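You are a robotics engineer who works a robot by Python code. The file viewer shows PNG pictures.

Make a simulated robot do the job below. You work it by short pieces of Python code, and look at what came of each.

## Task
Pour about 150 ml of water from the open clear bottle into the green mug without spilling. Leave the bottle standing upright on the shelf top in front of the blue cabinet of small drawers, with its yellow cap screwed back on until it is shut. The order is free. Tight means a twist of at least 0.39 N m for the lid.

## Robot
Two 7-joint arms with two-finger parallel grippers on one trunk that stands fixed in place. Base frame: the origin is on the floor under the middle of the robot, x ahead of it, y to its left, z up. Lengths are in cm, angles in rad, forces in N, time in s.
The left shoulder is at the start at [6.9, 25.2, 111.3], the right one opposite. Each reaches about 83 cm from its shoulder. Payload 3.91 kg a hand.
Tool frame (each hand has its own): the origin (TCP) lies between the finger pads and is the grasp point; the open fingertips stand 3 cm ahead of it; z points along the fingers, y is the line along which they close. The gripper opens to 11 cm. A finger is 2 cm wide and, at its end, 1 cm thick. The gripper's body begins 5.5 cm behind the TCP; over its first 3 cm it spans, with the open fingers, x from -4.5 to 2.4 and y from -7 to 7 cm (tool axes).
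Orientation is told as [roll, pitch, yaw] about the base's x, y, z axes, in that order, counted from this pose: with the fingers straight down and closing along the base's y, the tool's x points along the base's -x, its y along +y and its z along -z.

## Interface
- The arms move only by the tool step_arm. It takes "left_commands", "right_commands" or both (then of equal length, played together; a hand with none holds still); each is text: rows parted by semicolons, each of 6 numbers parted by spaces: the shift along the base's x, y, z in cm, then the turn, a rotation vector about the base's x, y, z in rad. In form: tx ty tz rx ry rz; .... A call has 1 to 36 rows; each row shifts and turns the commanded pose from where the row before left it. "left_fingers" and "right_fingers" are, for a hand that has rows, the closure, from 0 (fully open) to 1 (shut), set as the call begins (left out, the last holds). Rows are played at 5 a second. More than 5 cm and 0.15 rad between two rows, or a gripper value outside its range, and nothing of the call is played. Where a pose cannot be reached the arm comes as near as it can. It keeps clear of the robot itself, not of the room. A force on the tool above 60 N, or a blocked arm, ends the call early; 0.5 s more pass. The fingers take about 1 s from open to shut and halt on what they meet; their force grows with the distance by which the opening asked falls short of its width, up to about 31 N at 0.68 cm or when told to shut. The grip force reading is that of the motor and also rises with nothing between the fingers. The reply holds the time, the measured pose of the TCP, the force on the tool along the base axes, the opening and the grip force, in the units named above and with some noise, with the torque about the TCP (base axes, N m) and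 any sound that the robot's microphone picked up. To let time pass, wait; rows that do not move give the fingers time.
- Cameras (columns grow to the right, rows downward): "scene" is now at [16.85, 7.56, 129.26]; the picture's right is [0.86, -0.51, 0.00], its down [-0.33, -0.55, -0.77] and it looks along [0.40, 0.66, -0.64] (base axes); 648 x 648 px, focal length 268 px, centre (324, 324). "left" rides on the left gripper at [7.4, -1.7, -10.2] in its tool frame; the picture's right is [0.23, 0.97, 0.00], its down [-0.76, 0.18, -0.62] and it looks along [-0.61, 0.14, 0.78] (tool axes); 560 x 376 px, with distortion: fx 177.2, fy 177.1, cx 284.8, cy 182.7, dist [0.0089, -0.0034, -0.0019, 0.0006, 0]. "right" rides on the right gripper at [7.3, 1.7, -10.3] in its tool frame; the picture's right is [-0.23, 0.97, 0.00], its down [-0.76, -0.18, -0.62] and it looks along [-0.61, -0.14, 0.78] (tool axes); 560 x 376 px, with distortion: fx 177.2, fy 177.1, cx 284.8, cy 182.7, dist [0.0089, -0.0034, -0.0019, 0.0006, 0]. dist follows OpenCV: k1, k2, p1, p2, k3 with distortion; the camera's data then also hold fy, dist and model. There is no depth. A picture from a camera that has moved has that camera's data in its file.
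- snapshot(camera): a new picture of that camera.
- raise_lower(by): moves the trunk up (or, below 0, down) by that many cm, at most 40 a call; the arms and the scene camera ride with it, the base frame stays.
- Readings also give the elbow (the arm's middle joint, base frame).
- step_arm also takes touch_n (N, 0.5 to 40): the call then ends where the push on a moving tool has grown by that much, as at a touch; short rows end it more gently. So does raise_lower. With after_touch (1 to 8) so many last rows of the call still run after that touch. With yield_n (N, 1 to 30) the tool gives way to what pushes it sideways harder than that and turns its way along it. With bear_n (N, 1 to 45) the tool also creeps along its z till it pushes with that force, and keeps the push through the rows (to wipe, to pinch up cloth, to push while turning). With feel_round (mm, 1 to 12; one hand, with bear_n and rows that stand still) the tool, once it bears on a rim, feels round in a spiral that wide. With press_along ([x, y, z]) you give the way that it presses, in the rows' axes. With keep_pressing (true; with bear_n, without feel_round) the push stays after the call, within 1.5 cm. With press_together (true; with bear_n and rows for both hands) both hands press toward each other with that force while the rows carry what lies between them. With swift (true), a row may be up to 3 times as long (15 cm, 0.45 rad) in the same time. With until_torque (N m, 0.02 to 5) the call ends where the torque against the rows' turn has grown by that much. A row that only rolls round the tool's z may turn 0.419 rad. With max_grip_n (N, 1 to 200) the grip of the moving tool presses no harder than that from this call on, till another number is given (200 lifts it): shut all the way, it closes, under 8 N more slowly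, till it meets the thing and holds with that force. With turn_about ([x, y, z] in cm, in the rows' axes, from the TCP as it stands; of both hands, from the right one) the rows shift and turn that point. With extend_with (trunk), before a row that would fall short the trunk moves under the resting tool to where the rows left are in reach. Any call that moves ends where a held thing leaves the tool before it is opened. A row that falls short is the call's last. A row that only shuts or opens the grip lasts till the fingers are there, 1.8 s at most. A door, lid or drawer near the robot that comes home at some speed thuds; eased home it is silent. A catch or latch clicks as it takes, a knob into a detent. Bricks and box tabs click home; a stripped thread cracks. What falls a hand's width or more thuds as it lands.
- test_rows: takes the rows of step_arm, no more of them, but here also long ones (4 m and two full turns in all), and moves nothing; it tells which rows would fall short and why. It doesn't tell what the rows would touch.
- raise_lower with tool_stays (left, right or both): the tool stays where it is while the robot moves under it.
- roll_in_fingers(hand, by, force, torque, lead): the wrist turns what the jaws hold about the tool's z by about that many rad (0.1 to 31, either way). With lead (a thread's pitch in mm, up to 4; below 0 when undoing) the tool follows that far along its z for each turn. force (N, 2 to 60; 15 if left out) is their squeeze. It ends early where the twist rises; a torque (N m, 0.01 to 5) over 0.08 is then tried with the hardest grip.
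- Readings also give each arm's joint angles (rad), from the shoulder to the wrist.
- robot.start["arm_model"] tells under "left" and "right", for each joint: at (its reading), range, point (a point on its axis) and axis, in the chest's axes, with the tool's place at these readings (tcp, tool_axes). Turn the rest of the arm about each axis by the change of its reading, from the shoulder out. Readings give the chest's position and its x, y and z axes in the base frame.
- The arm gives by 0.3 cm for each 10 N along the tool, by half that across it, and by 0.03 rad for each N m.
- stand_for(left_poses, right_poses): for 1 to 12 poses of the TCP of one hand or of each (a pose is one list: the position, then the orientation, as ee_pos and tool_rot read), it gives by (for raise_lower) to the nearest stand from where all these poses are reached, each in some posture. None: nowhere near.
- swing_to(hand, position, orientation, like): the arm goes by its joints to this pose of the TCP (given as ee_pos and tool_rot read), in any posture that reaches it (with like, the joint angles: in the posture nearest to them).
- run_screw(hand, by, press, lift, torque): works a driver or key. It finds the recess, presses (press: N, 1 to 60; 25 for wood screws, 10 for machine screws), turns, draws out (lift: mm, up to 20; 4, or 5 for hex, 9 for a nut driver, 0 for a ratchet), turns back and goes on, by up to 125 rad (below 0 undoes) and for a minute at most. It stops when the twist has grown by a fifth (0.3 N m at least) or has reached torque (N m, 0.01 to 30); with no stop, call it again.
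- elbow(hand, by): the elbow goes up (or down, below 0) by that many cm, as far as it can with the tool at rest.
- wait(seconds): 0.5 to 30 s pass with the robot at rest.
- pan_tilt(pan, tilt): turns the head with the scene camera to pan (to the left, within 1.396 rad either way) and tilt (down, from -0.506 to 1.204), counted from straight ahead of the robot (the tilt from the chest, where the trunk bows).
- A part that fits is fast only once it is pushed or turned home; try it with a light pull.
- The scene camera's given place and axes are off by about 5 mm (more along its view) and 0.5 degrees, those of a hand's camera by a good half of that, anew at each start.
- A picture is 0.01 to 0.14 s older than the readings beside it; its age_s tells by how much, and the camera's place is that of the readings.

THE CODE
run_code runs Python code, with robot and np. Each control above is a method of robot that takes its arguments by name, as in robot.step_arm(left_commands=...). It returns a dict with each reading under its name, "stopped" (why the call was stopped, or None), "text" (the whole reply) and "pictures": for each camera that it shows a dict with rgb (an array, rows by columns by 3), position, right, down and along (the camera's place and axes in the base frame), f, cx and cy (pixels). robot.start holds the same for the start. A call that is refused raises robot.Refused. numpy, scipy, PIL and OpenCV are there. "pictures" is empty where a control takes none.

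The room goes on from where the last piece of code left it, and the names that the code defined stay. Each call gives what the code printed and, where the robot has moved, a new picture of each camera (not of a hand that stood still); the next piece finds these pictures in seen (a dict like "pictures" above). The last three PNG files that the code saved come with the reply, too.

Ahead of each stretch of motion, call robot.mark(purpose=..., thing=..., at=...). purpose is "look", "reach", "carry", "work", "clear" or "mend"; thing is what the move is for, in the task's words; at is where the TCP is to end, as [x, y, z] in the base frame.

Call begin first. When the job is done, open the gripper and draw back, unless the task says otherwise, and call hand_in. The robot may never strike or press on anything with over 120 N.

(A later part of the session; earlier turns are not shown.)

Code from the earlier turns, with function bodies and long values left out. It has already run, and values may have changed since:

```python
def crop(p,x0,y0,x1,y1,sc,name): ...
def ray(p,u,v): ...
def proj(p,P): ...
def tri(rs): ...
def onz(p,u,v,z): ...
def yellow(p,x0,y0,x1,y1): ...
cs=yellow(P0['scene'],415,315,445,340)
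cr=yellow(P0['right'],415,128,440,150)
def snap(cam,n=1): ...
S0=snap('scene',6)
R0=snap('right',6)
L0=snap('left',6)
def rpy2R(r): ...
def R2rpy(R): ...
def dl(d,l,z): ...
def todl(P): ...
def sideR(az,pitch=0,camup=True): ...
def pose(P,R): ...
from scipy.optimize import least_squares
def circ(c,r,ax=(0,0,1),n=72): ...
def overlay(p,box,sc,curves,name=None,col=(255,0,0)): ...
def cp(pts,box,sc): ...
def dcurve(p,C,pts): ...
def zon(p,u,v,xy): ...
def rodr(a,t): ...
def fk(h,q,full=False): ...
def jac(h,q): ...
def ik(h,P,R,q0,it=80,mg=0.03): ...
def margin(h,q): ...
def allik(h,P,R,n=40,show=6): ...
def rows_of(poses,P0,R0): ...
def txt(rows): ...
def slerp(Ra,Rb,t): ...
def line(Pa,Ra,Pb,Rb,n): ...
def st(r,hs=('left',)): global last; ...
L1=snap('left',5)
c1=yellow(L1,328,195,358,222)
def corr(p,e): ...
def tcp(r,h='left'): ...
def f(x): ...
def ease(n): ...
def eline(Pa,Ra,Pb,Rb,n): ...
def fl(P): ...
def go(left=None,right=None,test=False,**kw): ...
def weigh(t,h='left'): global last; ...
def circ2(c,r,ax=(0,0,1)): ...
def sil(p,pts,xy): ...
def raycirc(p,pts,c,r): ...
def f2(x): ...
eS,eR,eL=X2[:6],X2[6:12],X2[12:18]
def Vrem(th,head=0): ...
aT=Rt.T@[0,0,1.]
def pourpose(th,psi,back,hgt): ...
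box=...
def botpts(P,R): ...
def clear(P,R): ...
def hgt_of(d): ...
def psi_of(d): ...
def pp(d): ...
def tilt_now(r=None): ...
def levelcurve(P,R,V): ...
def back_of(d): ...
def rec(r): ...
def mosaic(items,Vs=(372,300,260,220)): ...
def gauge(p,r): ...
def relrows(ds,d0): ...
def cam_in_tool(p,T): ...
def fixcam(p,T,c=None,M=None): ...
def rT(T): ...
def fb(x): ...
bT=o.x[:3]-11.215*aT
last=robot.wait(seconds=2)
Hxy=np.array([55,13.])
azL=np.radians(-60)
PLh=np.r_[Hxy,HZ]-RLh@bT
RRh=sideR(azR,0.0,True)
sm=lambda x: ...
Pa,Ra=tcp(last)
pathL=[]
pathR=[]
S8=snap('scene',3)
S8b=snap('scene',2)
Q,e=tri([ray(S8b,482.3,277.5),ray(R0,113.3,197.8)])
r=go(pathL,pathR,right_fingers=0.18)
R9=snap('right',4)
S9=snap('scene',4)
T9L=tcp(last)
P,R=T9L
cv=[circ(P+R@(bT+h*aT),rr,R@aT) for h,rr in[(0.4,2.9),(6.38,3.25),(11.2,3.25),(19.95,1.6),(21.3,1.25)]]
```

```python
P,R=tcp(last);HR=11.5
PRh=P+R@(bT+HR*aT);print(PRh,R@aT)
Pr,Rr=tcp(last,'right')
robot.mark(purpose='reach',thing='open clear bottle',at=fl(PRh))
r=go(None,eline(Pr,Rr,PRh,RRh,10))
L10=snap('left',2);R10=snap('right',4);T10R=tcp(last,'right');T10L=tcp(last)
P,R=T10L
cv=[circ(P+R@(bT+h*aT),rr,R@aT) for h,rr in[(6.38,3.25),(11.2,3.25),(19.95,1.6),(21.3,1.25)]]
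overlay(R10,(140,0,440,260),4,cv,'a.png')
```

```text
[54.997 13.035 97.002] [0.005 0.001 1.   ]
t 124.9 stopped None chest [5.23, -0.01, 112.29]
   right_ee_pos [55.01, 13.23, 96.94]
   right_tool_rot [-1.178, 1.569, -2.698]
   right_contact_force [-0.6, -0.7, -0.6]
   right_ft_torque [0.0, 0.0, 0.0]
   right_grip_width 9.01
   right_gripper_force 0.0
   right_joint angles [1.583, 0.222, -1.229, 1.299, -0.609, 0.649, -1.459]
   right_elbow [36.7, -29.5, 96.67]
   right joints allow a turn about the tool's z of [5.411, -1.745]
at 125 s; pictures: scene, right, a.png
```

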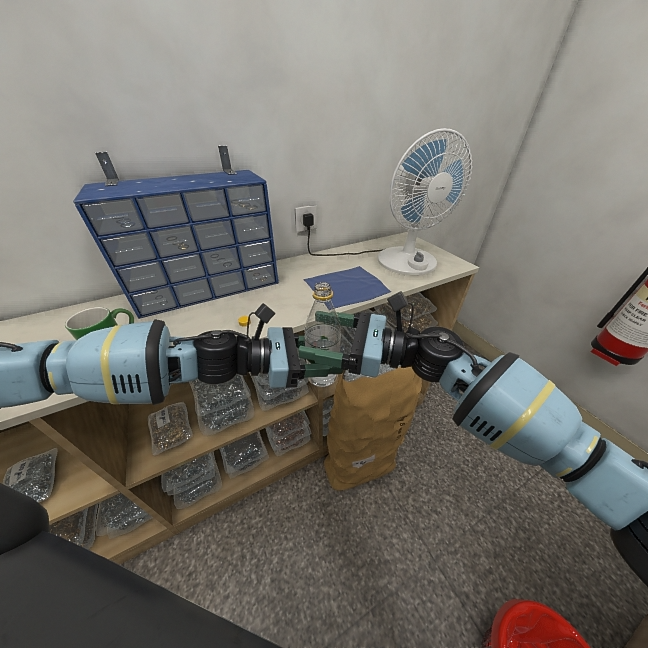

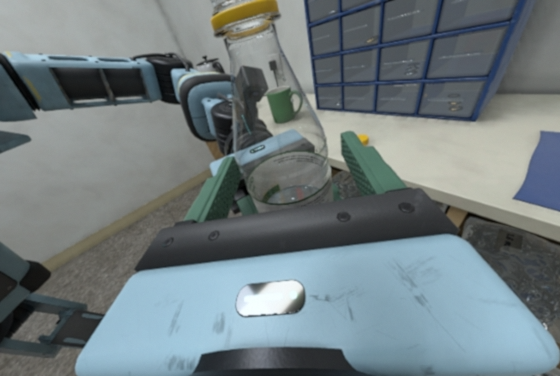

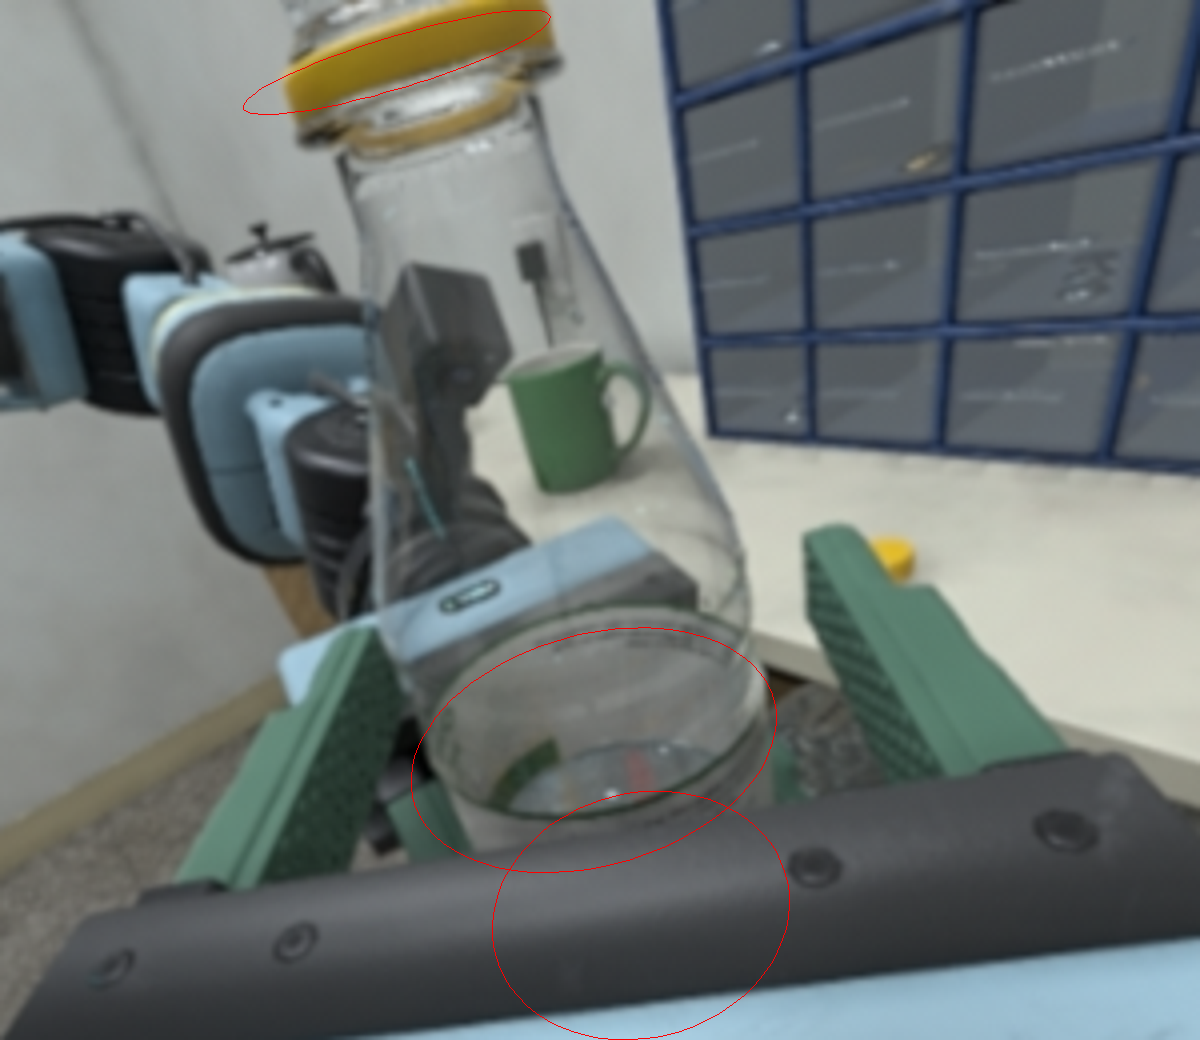

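```python
Z='0 0 0 0 0 0'
r=robot.step_arm(right_commands=';'.join([Z]*8),right_fingers=1,max_grip_n=27);st(r,('left','right'))
```

```text
t 127.7 stopped None chest [5.23, -0.02, 112.29]
   left_ee_pos [55.01, 13.31, 91.88]
   left_tool_rot [0.031, 1.37, 2.123]
   left_contact_force [0.6, 0.9, -2.4]
   left_mean force [0.68, 0.07, -2.51]
   left_ft_torque [-0.03, 0.01, 0.01]
   left_grip_width 5.89
   left_gripper_force 16.8
   left_joint angles [1.682, 1.005, -1.557, 1.904, -0.108, 0.117, -1.787]
   left_elbow [25.57, 51.76, 103.25]
   right_ee_pos [54.97, 13.21, 96.94]
   right_tool_rot [2.658, 1.571, 1.135]
   right_contact_force [-0.7, -0.5, 0.8]
   right_mean force [-0.63, -0.08, 0.53]
   right_ft_torque [0.03, 0.01, 0.01]
   right_grip_width 5.96
   right_gripper_force 24.1
   right_joint angles [1.581, 0.223, -1.229, 1.3, -0.609, 0.651, -1.461]
   right_elbow [36.7, -29.5, 96.67]
   right joints allow a turn about the tool's z of [5.411, -1.745]
at 128 s; pictures: scene, right
```

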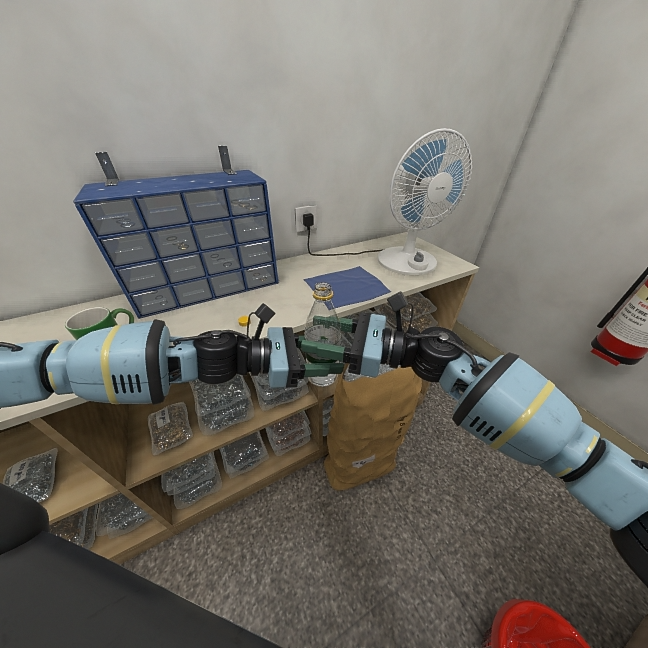

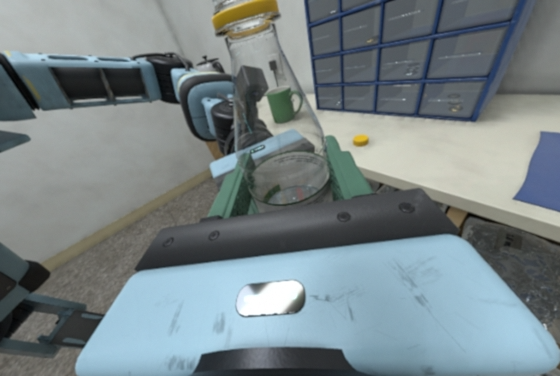

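```python
R11=snap('right',4)
c11=yellow(R11,348,130,375,152);c8=yellow(S8,232,310,256,332)
print(tri([ray(corr(S0,eS),*cs[:2]),ray(R0,*cr[:2]),ray(corr(L1,eL),*c1[:2]),ray(R11,*c11[:2]),ray(corr(S8,eS),*c8[:2])]))
cap=np.array([67.3,39.0,84.5]);Rc=rpy2R([0,0,np.radians(-90)]);Pc0=np.r_[cap[:2],92.5]
Pa,Ra=tcp(last);uL=np.array([np.cos(azL),np.sin(azL),0])
def bez(pts,t):
    pts=[np.array(p,float) for p in pts]
    while len(pts)>1: pts=[a+(b-a)*t for a,b in zip(pts[:-1],pts[1:])]
    return pts[0]
path=[(Pa,Ra)]*3;N=33;q=np.array(last['left_joint angles'])
tr=lambda x,a=0.15:(lambda x:np.where(x<a,x*x/(2*a),np.where(x>1-a,1-a-(1-x)**2/(2*a),x-a/2))/(1-a))(np.clip(x,0,1))
for i in range(1,N+1):
    t=i/N;P=bez([Pa,Pa-24*uL,Pc0+[-6,0,9],Pc0],float(tr(t,0.1)));w=float(tr((i-6)/(N-6),0.12))
    R=sideR(azL+(np.pi/2-azL)*w,0.2+(np.pi/2-0.2)*w*0.999999,True);R=slerp(np.eye(3),Ra@sideR(azL,0.2).T,1-w)@R
    path.append((P,R));q,e=ik('left',P,R,q)
    if i%3==0:
        gp=P+box@R.T;print(i,P.round(1),q.round(2),round(e,3),'minz',gp[:,2].min().round(1),'bottle',np.linalg.norm(gp[:,:2]-Hxy,axis=1).min().round(1))
rw=rows_of(path,Pa,Ra);print(np.linalg.norm(rw[:,:3],axis=1).max(),np.linalg.norm(rw[:,3:],axis=1).max(),R2rpy(R))
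go(path,test=True)
```

```text
(array([67.101, 38.88 , 84.81 ]), [0.19, 0.2, 0.15, 0.04, 0.31])
3 [53.5 16.1 91.9] [ 1.64  1.09 -1.52  1.95 -0.11  0.17 -1.81] 0.0 minz 88.6 bottle 4.0
6 [51.6 21.5 92.4] [ 1.58  1.25 -1.47  1.97 -0.09  0.29 -1.84] 0.0 minz 89.1 bottle 6.7
9 [51.  26.  93.2] [ 1.73  1.38 -1.6   2.06 -0.19  0.17 -1.66] 0.001 minz 90.4 bottle 9.5
12 [51.7 29.7 94.2] [ 2.65  1.37 -2.51  2.2   0.31 -0.23 -1.92] 0.001 minz 92.0 bottle 11.8
15 [53.3 32.7 95.1] [ 2.76  1.27 -2.53  2.23  0.59 -0.62 -1.87] 0.0 minz 92.6 bottle 14.8
18 [55.6 35.  95.9] [ 2.78  1.08 -2.49  2.12  0.87 -0.87 -1.72] 0.0 minz 93.1 bottle 14.9
21 [58.4 36.7 96.3] [ 2.75  0.89 -2.44  1.9   1.22 -1.02 -1.64] 0.0 minz 93.3 bottle 13.6
24 [61.2 37.9 96.2] [ 2.65  0.75 -2.38  1.59  1.55 -1.14 -1.62] 0.0 minz 93.0 bottle 14.7
27 [64.  38.6 95.3] [ 2.51  0.64 -2.31  1.24  1.81 -1.26 -1.59] 0.0 minz 92.2 bottle 20.0
30 [66.4 39.  93.6] [ 2.36  0.55 -2.24  0.88  2.02 -1.35 -1.52] 0.0 minz 90.6 bottle 22.0
33 [67.3 39.  92.5] [ 2.29  0.52 -2.21  0.74  2.1  -1.37 -1.47] 0.0 minz 89.5 bottle 22.1
2.05765062050357 0.12437752280170546 [ 0.     0.    -1.571]
every row is in reach
at 128 s; pictures: scene
```

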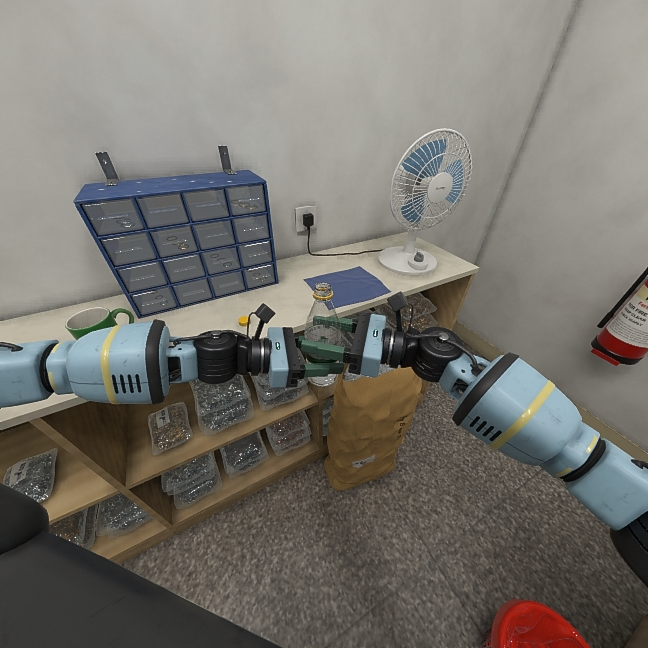

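```python
cap=np.array([67.2,38.95,84.5]);Pc0=np.r_[cap[:2],92.0]
path=[(Pa,Ra)]*3;N=33;q=np.array(last['left_joint angles'])
for i in range(1,N+1):
    t=i/N;P=bez([Pa,Pa-24*uL,Pc0+[-6,0,9],Pc0],float(tr(t,0.1)));w=float(tr((i-6)/(N-6),0.12));w2=float(tr((i-7)/(N-7),0.1))
    R=sideR(azL,0.2+(np.pi/2-0.2)*w*0.999999,True)@rodr([0,0,1],-(np.pi/2-azL)*w2);R=slerp(np.eye(3),Ra@sideR(azL,0.2).T,1-w)@R
    path.append((P,R));q,e=ik('left',P,R,q)
    if i%3==0:
        gp=P+np.r_[box,[[9.5,-1.7,-10]]]@R.T;print(i,P.round(1),q.round(2),round(e,3),'minz',gp[:,2].min().round(1),'bottle',np.linalg.norm(gp[:,:2]-Hxy,axis=1).min().round(1))
rw=rows_of(path,Pa,Ra);print(np.linalg.norm(rw[:,:3],axis=1).max(),np.linalg.norm(rw[:,3:],axis=1).max(),R2rpy(R))
tt=robot.test_rows(left_commands=txt(rw))['text'];print(tt)
assert tt.startswith('every') and q[6]>1
robot.mark(purpose='reach',thing='yellow cap',at=fl(Pc0))
r=go(path,left_fingers=0.25);st(r,('right',))
L12=snap('left',4);R12=snap('right',4);S12=snap('scene',4);T12=tcp(last);T12R=tcp(last,'right')
crop(L12,200,80,380,220,6,'a.png');crop(R12,190,0,420,220,5,'b.png');crop(S12,280,270,380,400,8,'c.png')
```

```text
3 [53.5 16.1 91.9] [ 1.64  1.09 -1.52  1.95 -0.11  0.17 -1.81] 0.0 minz 88.6 bottle 4.0
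6 [51.5 21.5 92.4] [ 1.58  1.24 -1.47  1.97 -0.09  0.29 -1.84] 0.0 minz 89.0 bottle 6.7
9 [51.  26.  93.1] [ 1.76  1.35 -1.61  1.96 -0.22  0.39 -1.58] 0.0 minz 89.7 bottle 10.1
12 [51.7 29.7 94. ] [ 2.08  1.38 -1.85  1.91 -0.56  0.51 -0.86] 0.0 minz 90.2 bottle 12.4
15 [53.3 32.7 94.9] [ 2.27  1.34 -1.96  1.81 -0.78  0.68 -0.29] 0.0 minz 90.2 bottle 14.6
18 [55.6 35.  95.6] [ 2.39  1.24 -2.03  1.68 -0.89  0.84  0.17] 0.0 minz 90.5 bottle 16.7
21 [58.3 36.7 96. ] [ 2.47  1.11 -2.11  1.52 -0.93  0.97  0.55] 0.0 minz 91.0 bottle 19.0
24 [61.1 37.9 95.8] [ 2.49  0.94 -2.19  1.34 -0.94  1.07  0.88] 0.0 minz 91.2 bottle 20.1
27 [63.9 38.6 94.9] [ 2.46  0.76 -2.27  1.13 -0.92  1.17  1.19] 0.0 minz 90.9 bottle 22.9
30 [66.3 38.9 93.1] [ 2.39  0.57 -2.35  0.88 -0.9   1.26  1.48] 0.0 minz 89.9 bottle 23.4
33 [67.2 39.  92. ] [ 2.34  0.49 -2.39  0.75 -0.89  1.31  1.65] 0.0 minz 89.0 bottle 22.1
2.057292935947057 0.1258797182056591 [ 0.    -0.    -1.571]
every row is in reach
t 135.6 stopped None chest [5.12, -0.16, 112.18]
   left_ee_pos [67.13, 38.95, 92.0]
   left_tool_rot [0.0, -0.003, -1.567]
   left_contact_force [-0.3, -0.4, -0.8]
   left_ft_torque [0.03, 0.01, 0.02]
   left_grip_width 8.23
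   left_gripper_force 0.1
   left_joint angles [2.271, 0.529, -2.157, 0.742, -1.087, 1.381, 1.689]
   left_elbow [36.43, 39.78, 115.6]
   left joints allow a turn about the tool's z of [4.712, -1.396]
t 135.6 stopped None chest [5.12, -0.16, 112.18]
   right_ee_pos [55.0, 13.17, 96.96]
   right_tool_rot [-0.403, 1.571, -1.921]
   right_contact_force [0.3, -0.8, 0.3]
   right_ft_torque [-0.01, 0.0, 0.01]
   right_grip_width 6.03
   right_gripper_force 26.0
   right_joint angles [1.583, 0.223, -1.229, 1.299, -0.611, 0.651, -1.459]
   right_elbow [36.7, -29.5, 96.67]
at 136 s; pictures: scene, right, left, a.png, b.png, c.png
```

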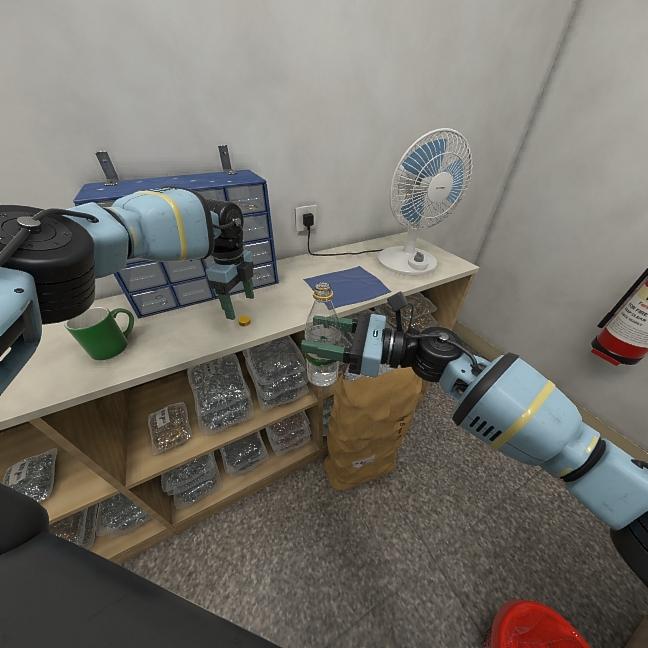

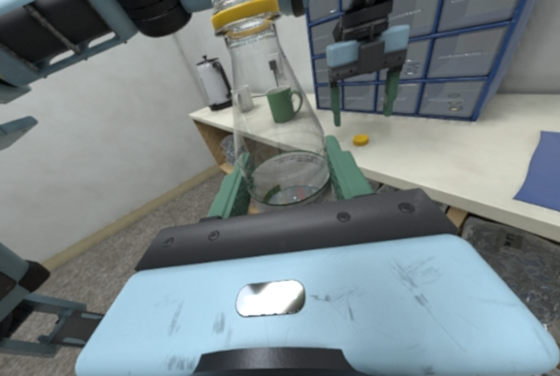

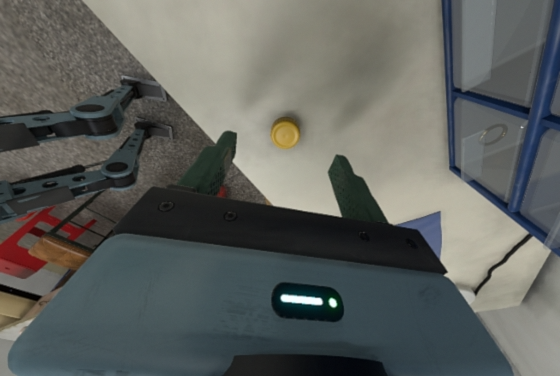

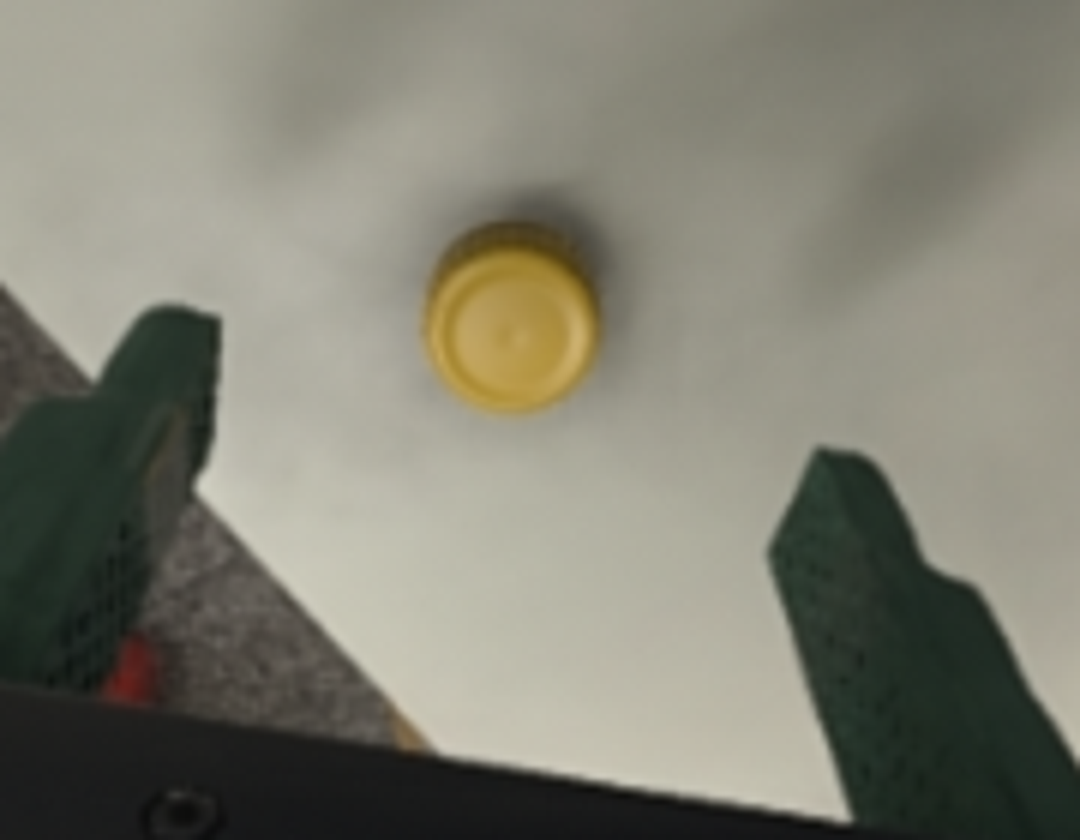

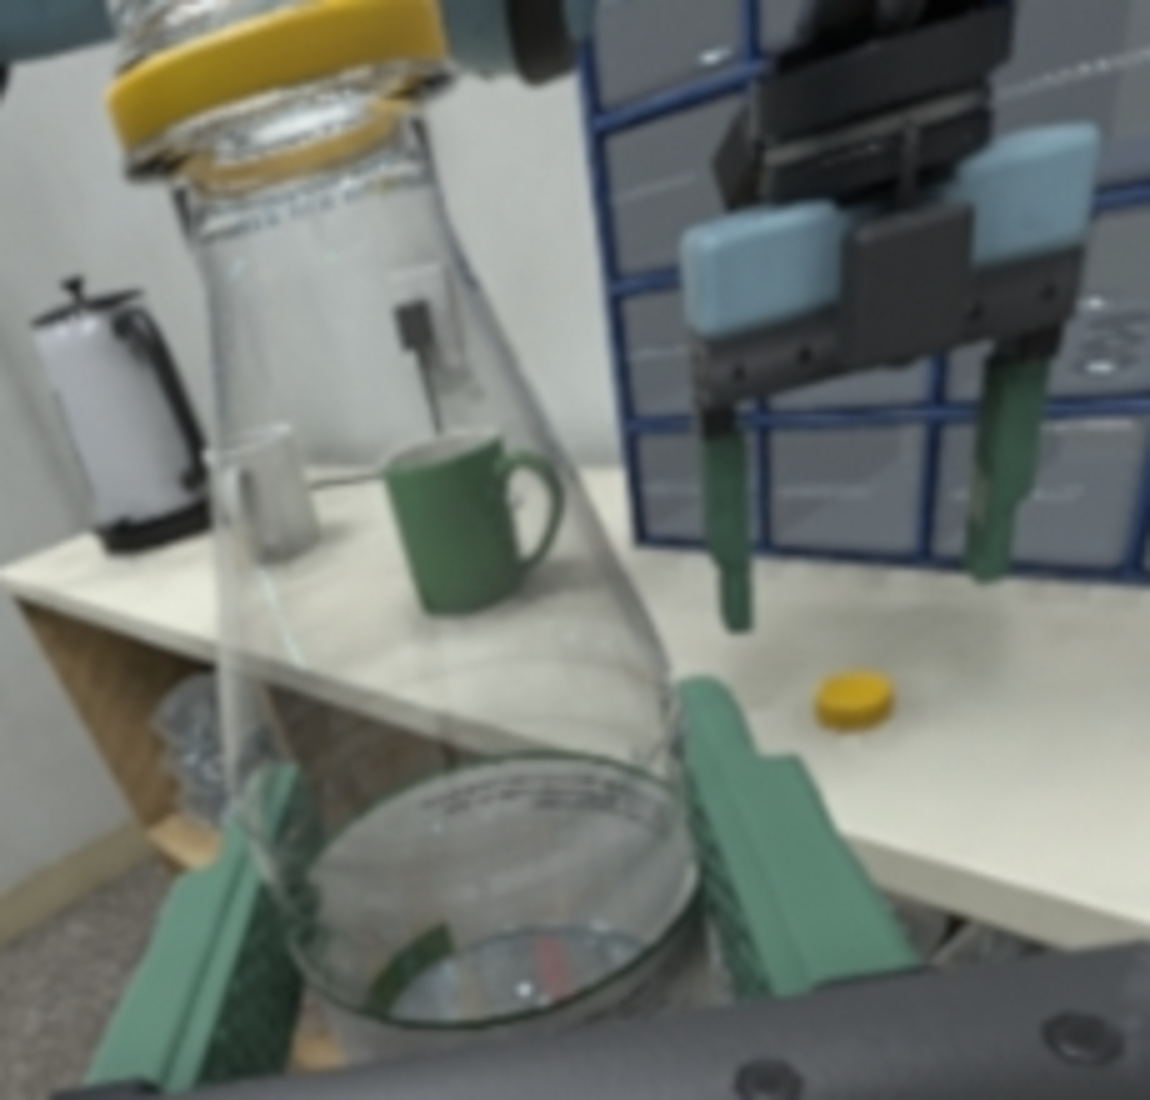

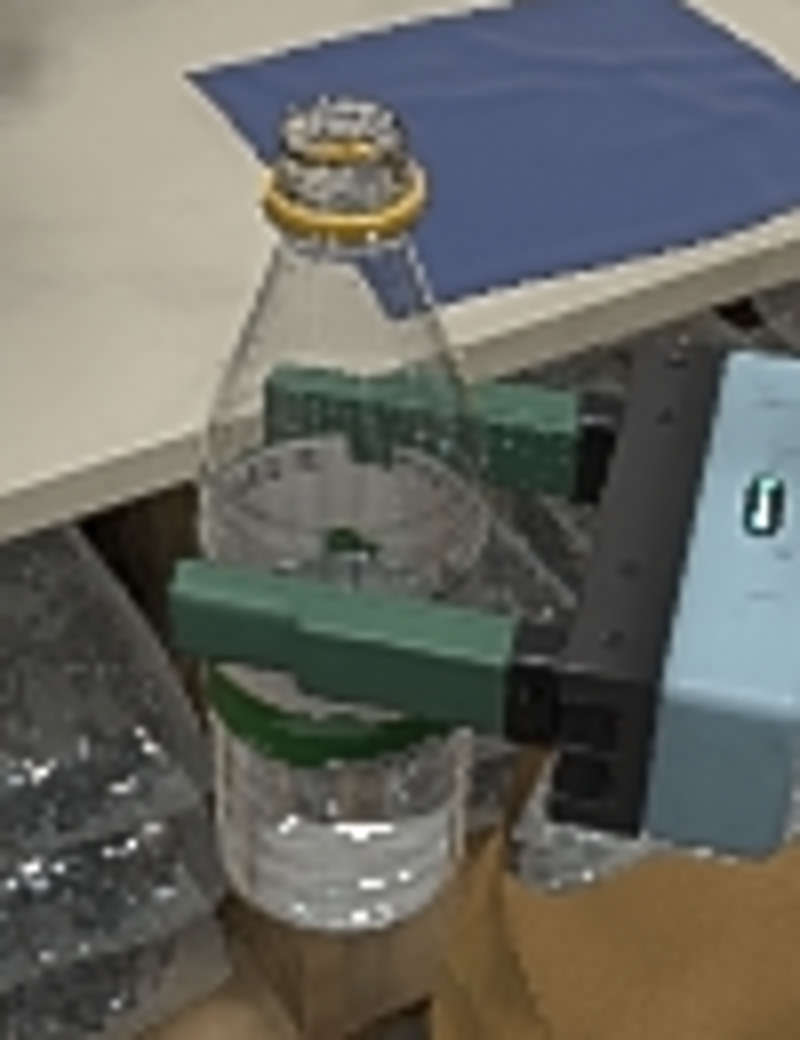

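```python
BK=(200,80,380,220);BR2=(190,0,420,220)
ct=cp([(426,330),(452,270),(514,247),(577,270),(602,330),(577,392),(514,416),(452,392)],BK,6)
cb=cp([(445,252),(475,228),(514,220),(555,229),(583,255)],BK,6)
for nm,Lc in (('corr',corr(L12,eL)),('raw',L12),('fix',corr(fixcam(L12,T12),eL))):
    P,R=T12;tp=np.array([[1,4.115,3],[-1,4.115,3],[1,-4.115,3],[-1,-4.115,3]])
    print(nm,(proj(Lc,P+tp@R.T)-cp([(818,447),(768,552),(222,318),(215,440)],BK,6)).round(1).tolist())
    for z in(84.8,85.1,85.4):
        o=least_squares(lambda x:np.r_[raycirc(Lc,ct,np.r_[x[:2],z-.1],x[2]),raycirc(Lc,cb,np.r_[x[:2],x[3]],x[2])],[67,39,1.5,84]);print('  ',z,o.x)
# from the right camera: cap relative to the finger tips
P,R=T12
ft=np.array([P+R@[0,-4.6,3],P+R@[0,4.6,3]]);print(proj(R12,ft),cp([(738,622),(988,572)],BR2,5))
cR=yellow(R12,348,130,375,152)
for xy in [(67.2,38.95)]:print(zon(R12,*cR[:2],xy))
print(tri([ray(R12,*cR[:2]),ray(corr(L12,eL),*cp([(514,318)],BK,6)[0])]))
F=weigh(1,'right')
```

```text
corr [[-2.1, -1.3], [-2.3, 0.2], [-2.0, -0.2], [-1.9, 1.7]]
   84.8 [67.365 38.715  1.545 83.338]
   85.1 [67.333 38.843  1.519 83.661]
   85.4 [67.301 38.971  1.492 83.985]
raw [[-1.9, 1.3], [-2.2, 2.6], [-1.8, 1.7], [-1.9, 3.4]]
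   84.8 [67.282 38.884  1.533 83.357]
   85.1 [67.252 39.012  1.507 83.68 ]
   85.4 [67.221 39.141  1.48  84.003]
fix [[-0.9, -1.4], [-1.2, 0.1], [0.1, -0.2], [-0.1, 1.5]]
   84.8 [67.239 38.696  1.553 83.324]
   85.1 [67.206 38.823  1.527 83.647]
   85.4 [67.174 38.95   1.5   83.971]
[[337.581 123.851]
 [386.81  113.631]] [[337.1 123.9]
 [387.1 113.9]]
[67.017 39.001 84.575]
(array([67.164, 39.014, 84.579]), [0.14, 0.14])
mean right [0.09, 0.28, 0.28] t 136.6 {}
at 137 s; pictures: scene, right
```

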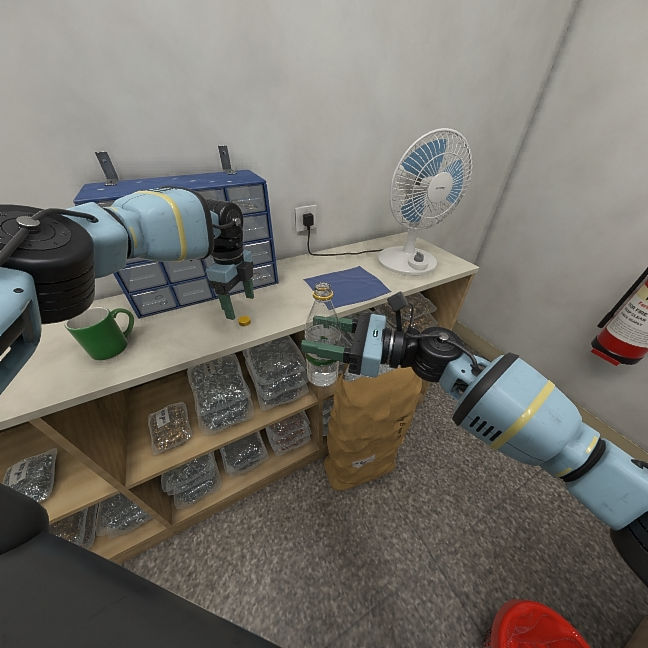

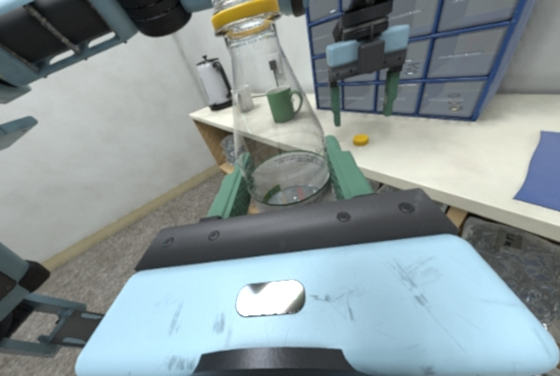

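```python
last=robot.wait(seconds=3);print(last['text'])
S13=snap('scene',3);crop(S13,40,290,200,400,7,'a.png')
```

```text
time: 139.6
left_ee_pos: [67.11, 38.97, 92.03]
left_tool_rot: [0.002, -0.002, -1.569]
left_contact_force: [-0.8, -0.7, 0.3]
left_mean force: [0.18, -0.14, 0.19]
left_ft_torque: [0.02, 0.0, -0.03]
left_grip_width: 8.23
left_gripper_force: 0.1
left_joint angles: [2.271, 0.531, -2.157, 0.744, -1.087, 1.381, 1.688]
left_elbow: [36.49, 40.1, 115.55]
right_ee_pos: [54.98, 13.18, 96.97]
right_tool_rot: [-0.214, 1.571, -1.735]
right_contact_force: [0.8, 0.4, 0.3]
right_mean force: [0.0, -0.25, -0.04]
right_ft_torque: [-0.01, -0.03, -0.03]
right_grip_width: 6.03
right_gripper_force: 26.0
right_joint angles: [1.583, 0.223, -1.229, 1.299, -0.611, 0.651, -1.459]
right_elbow: [36.7, -29.5, 96.67]
trunk travel left (down, up): [-37.7, 13.7]
chest position: [5.11, -0.15, 112.18]
chest axes: [[0.8757, 0.0, -0.4828], [0.0, 1.0, 0.0], [0.4828, 0.0, 0.8757]]
head pan, tilt: [0.3, 0.688]
at 140 s; pictures: scene, a.png
```

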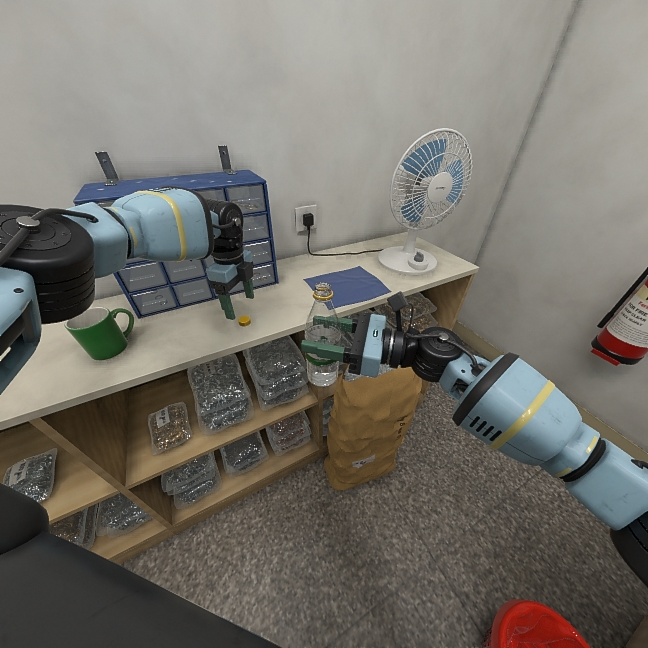

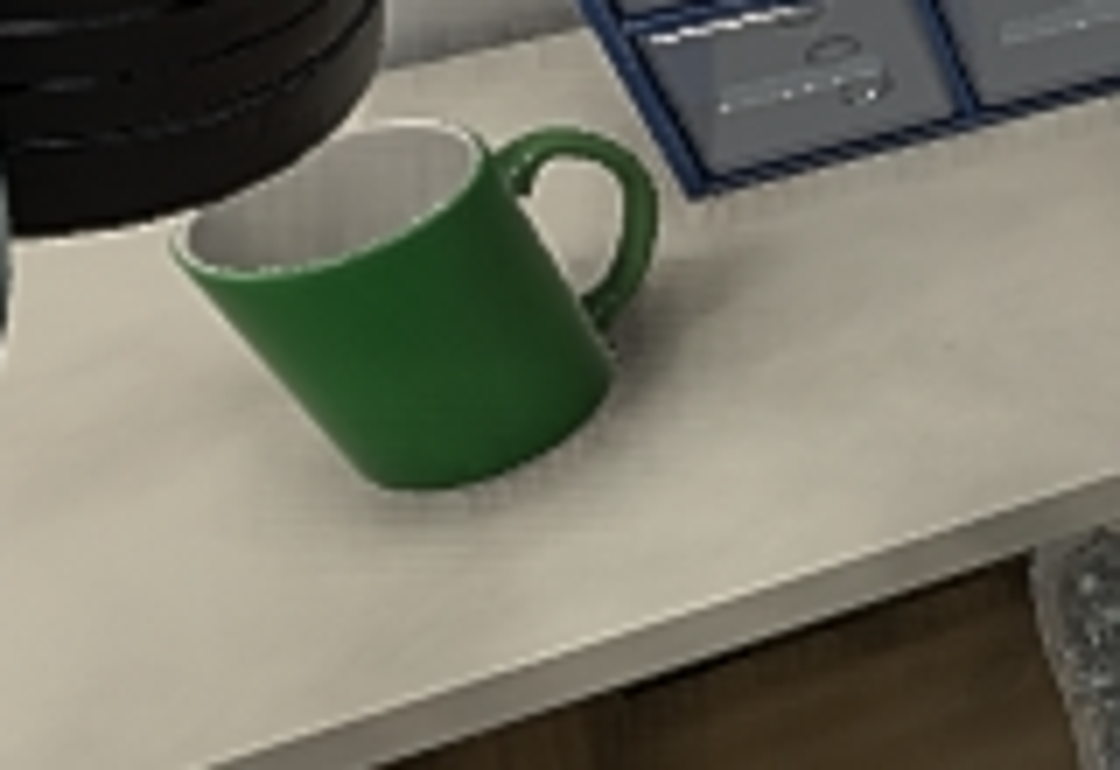

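```python
Pc=np.array([67.2,38.93,87.15]);Pa,Ra=tcp(last)
robot.mark(purpose='reach',thing='yellow cap',at=fl(Pc))
r=go(eline(Pa,Ra,Pc,Rc,8),left_fingers=0.55,max_grip_n=200,touch_n=6)
L14=snap('left',4);R14=snap('right',4);T14=tcp(last)
crop(L14,*BK,6,'a.png');crop(R14,320,80,410,160,10,'b.png')
```

```text
t 142.1 stopped None chest [5.1, -0.15, 112.18]
   left_ee_pos [67.07, 39.01, 87.06]
   left_tool_rot [0.0, -0.002, -1.569]
   left_contact_force [-0.2, 0.3, -0.4]
   left_ft_torque [0.02, 0.0, 0.02]
   left_grip_width 4.91
   left_gripper_force 0.1
   left_joint angles [2.182, 0.522, -2.15, 0.719, -1.098, 1.307, 1.679]
   left_elbow [36.75, 39.78, 112.87]
   left joints allow a turn about the tool's z of [4.712, -1.396]
at 142 s; pictures: scene, right, left, a.png, b.png
```

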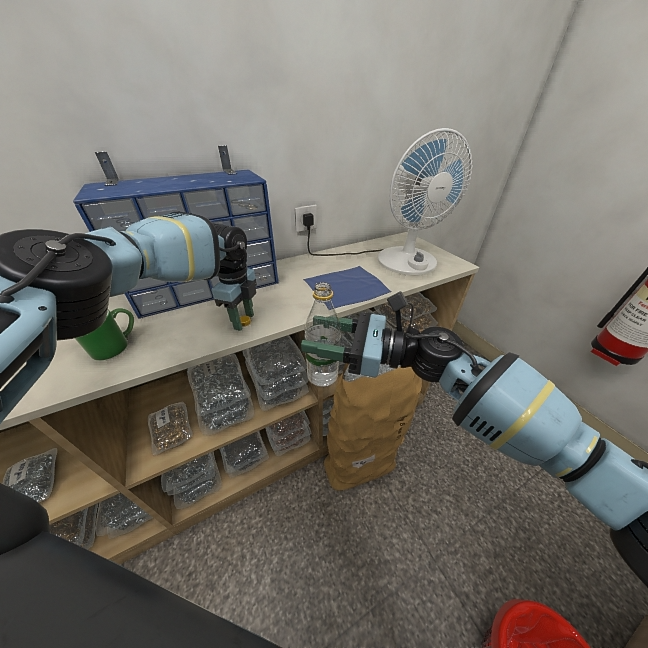

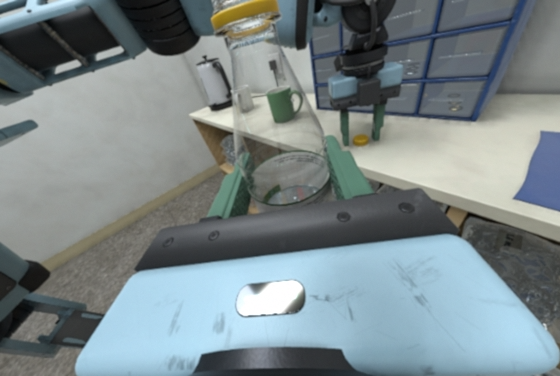

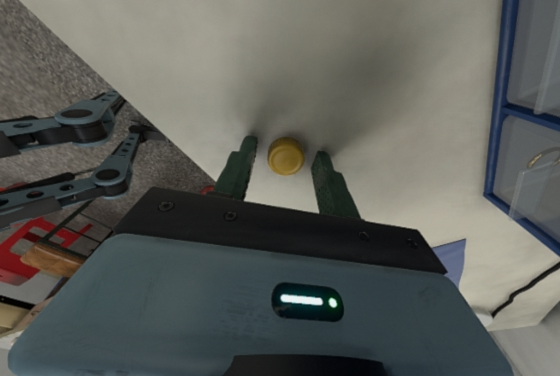

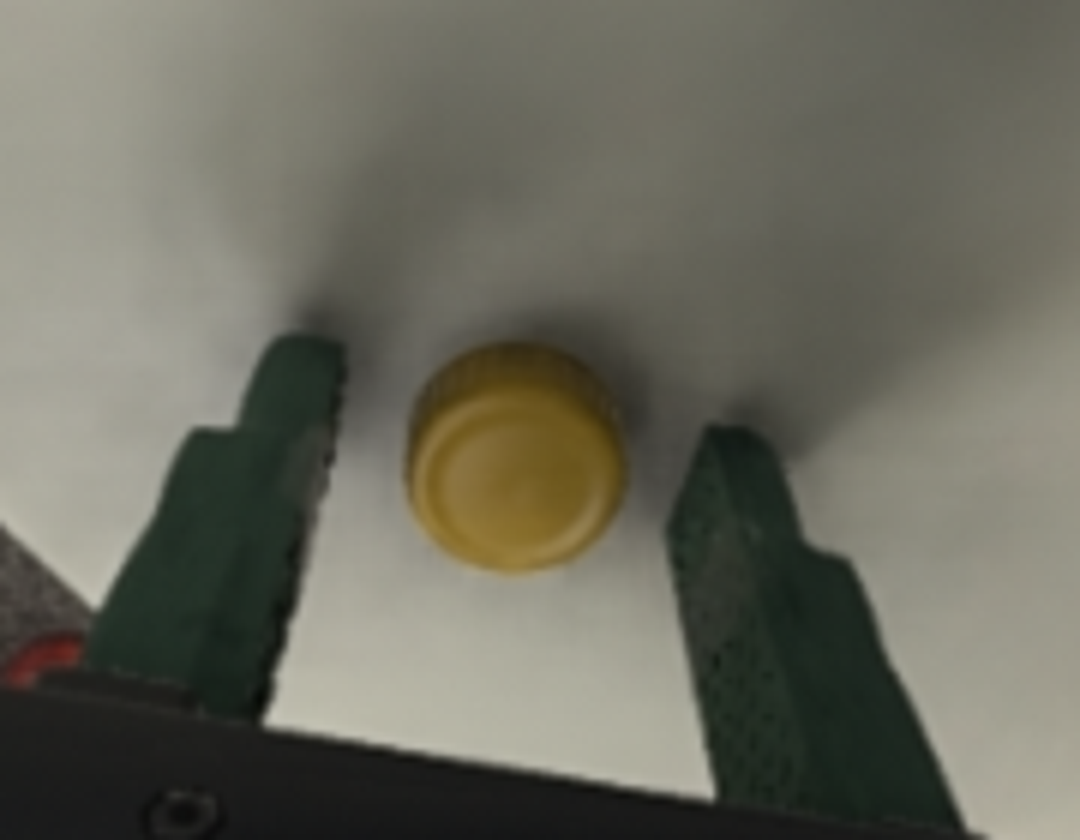

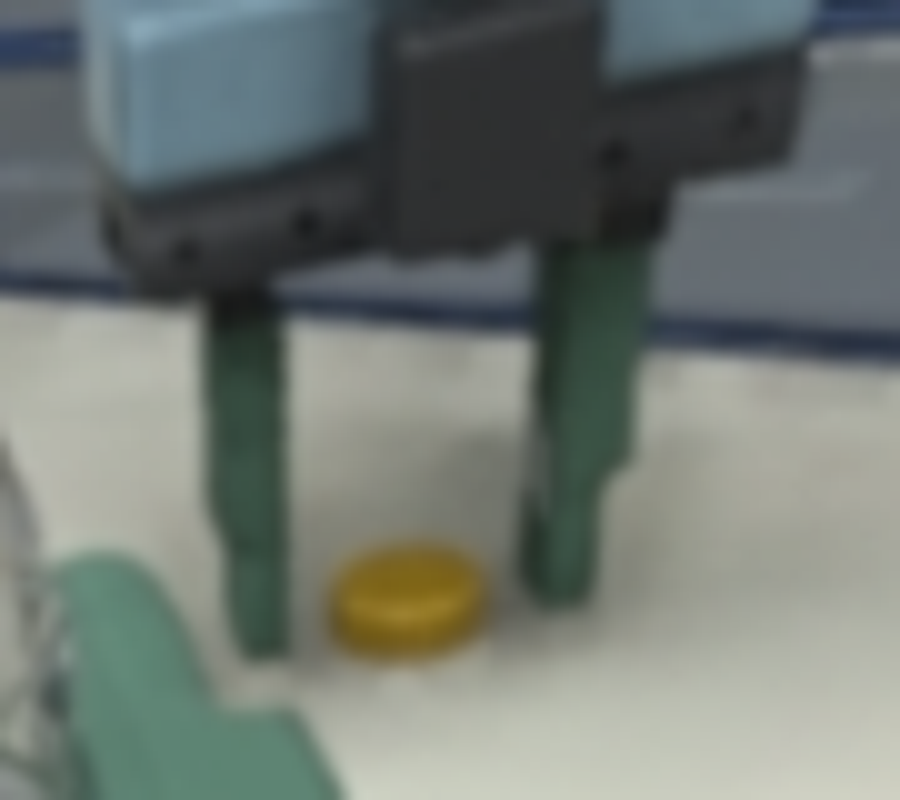

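```python
r=robot.step_arm(left_commands=';'.join([Z]*3),left_fingers=1);st(r)
L15=snap('left',4);T15=tcp(last);crop(L15,*BK,6,'a.png')
BN=(200,0,290,60);crop(R14,*BN,12,'b.png')
crop(R9,235,0,295,55,16,'c.png')
```

```text
t 143.0 stopped None chest [5.1, -0.15, 112.18]
   left_ee_pos [67.1, 39.01, 87.04]
   left_tool_rot [0.0, -0.002, -1.569]
   left_contact_force [-0.4, 0.2, 1.0]
   left_mean force [0.1, -0.06, 0.11]
   left_ft_torque [-0.03, 0.0, -0.01]
   left_grip_width 3.07
   left_gripper_force 31.5
   left_joint angles [2.18, 0.52, -2.15, 0.716, -1.098, 1.307, 1.677]
   left_elbow [36.75, 39.78, 112.87]
   left joints allow a turn about the tool's z of [4.712, -1.396]
at 143 s; pictures: scene, left, a.png, b.png, c.png
```

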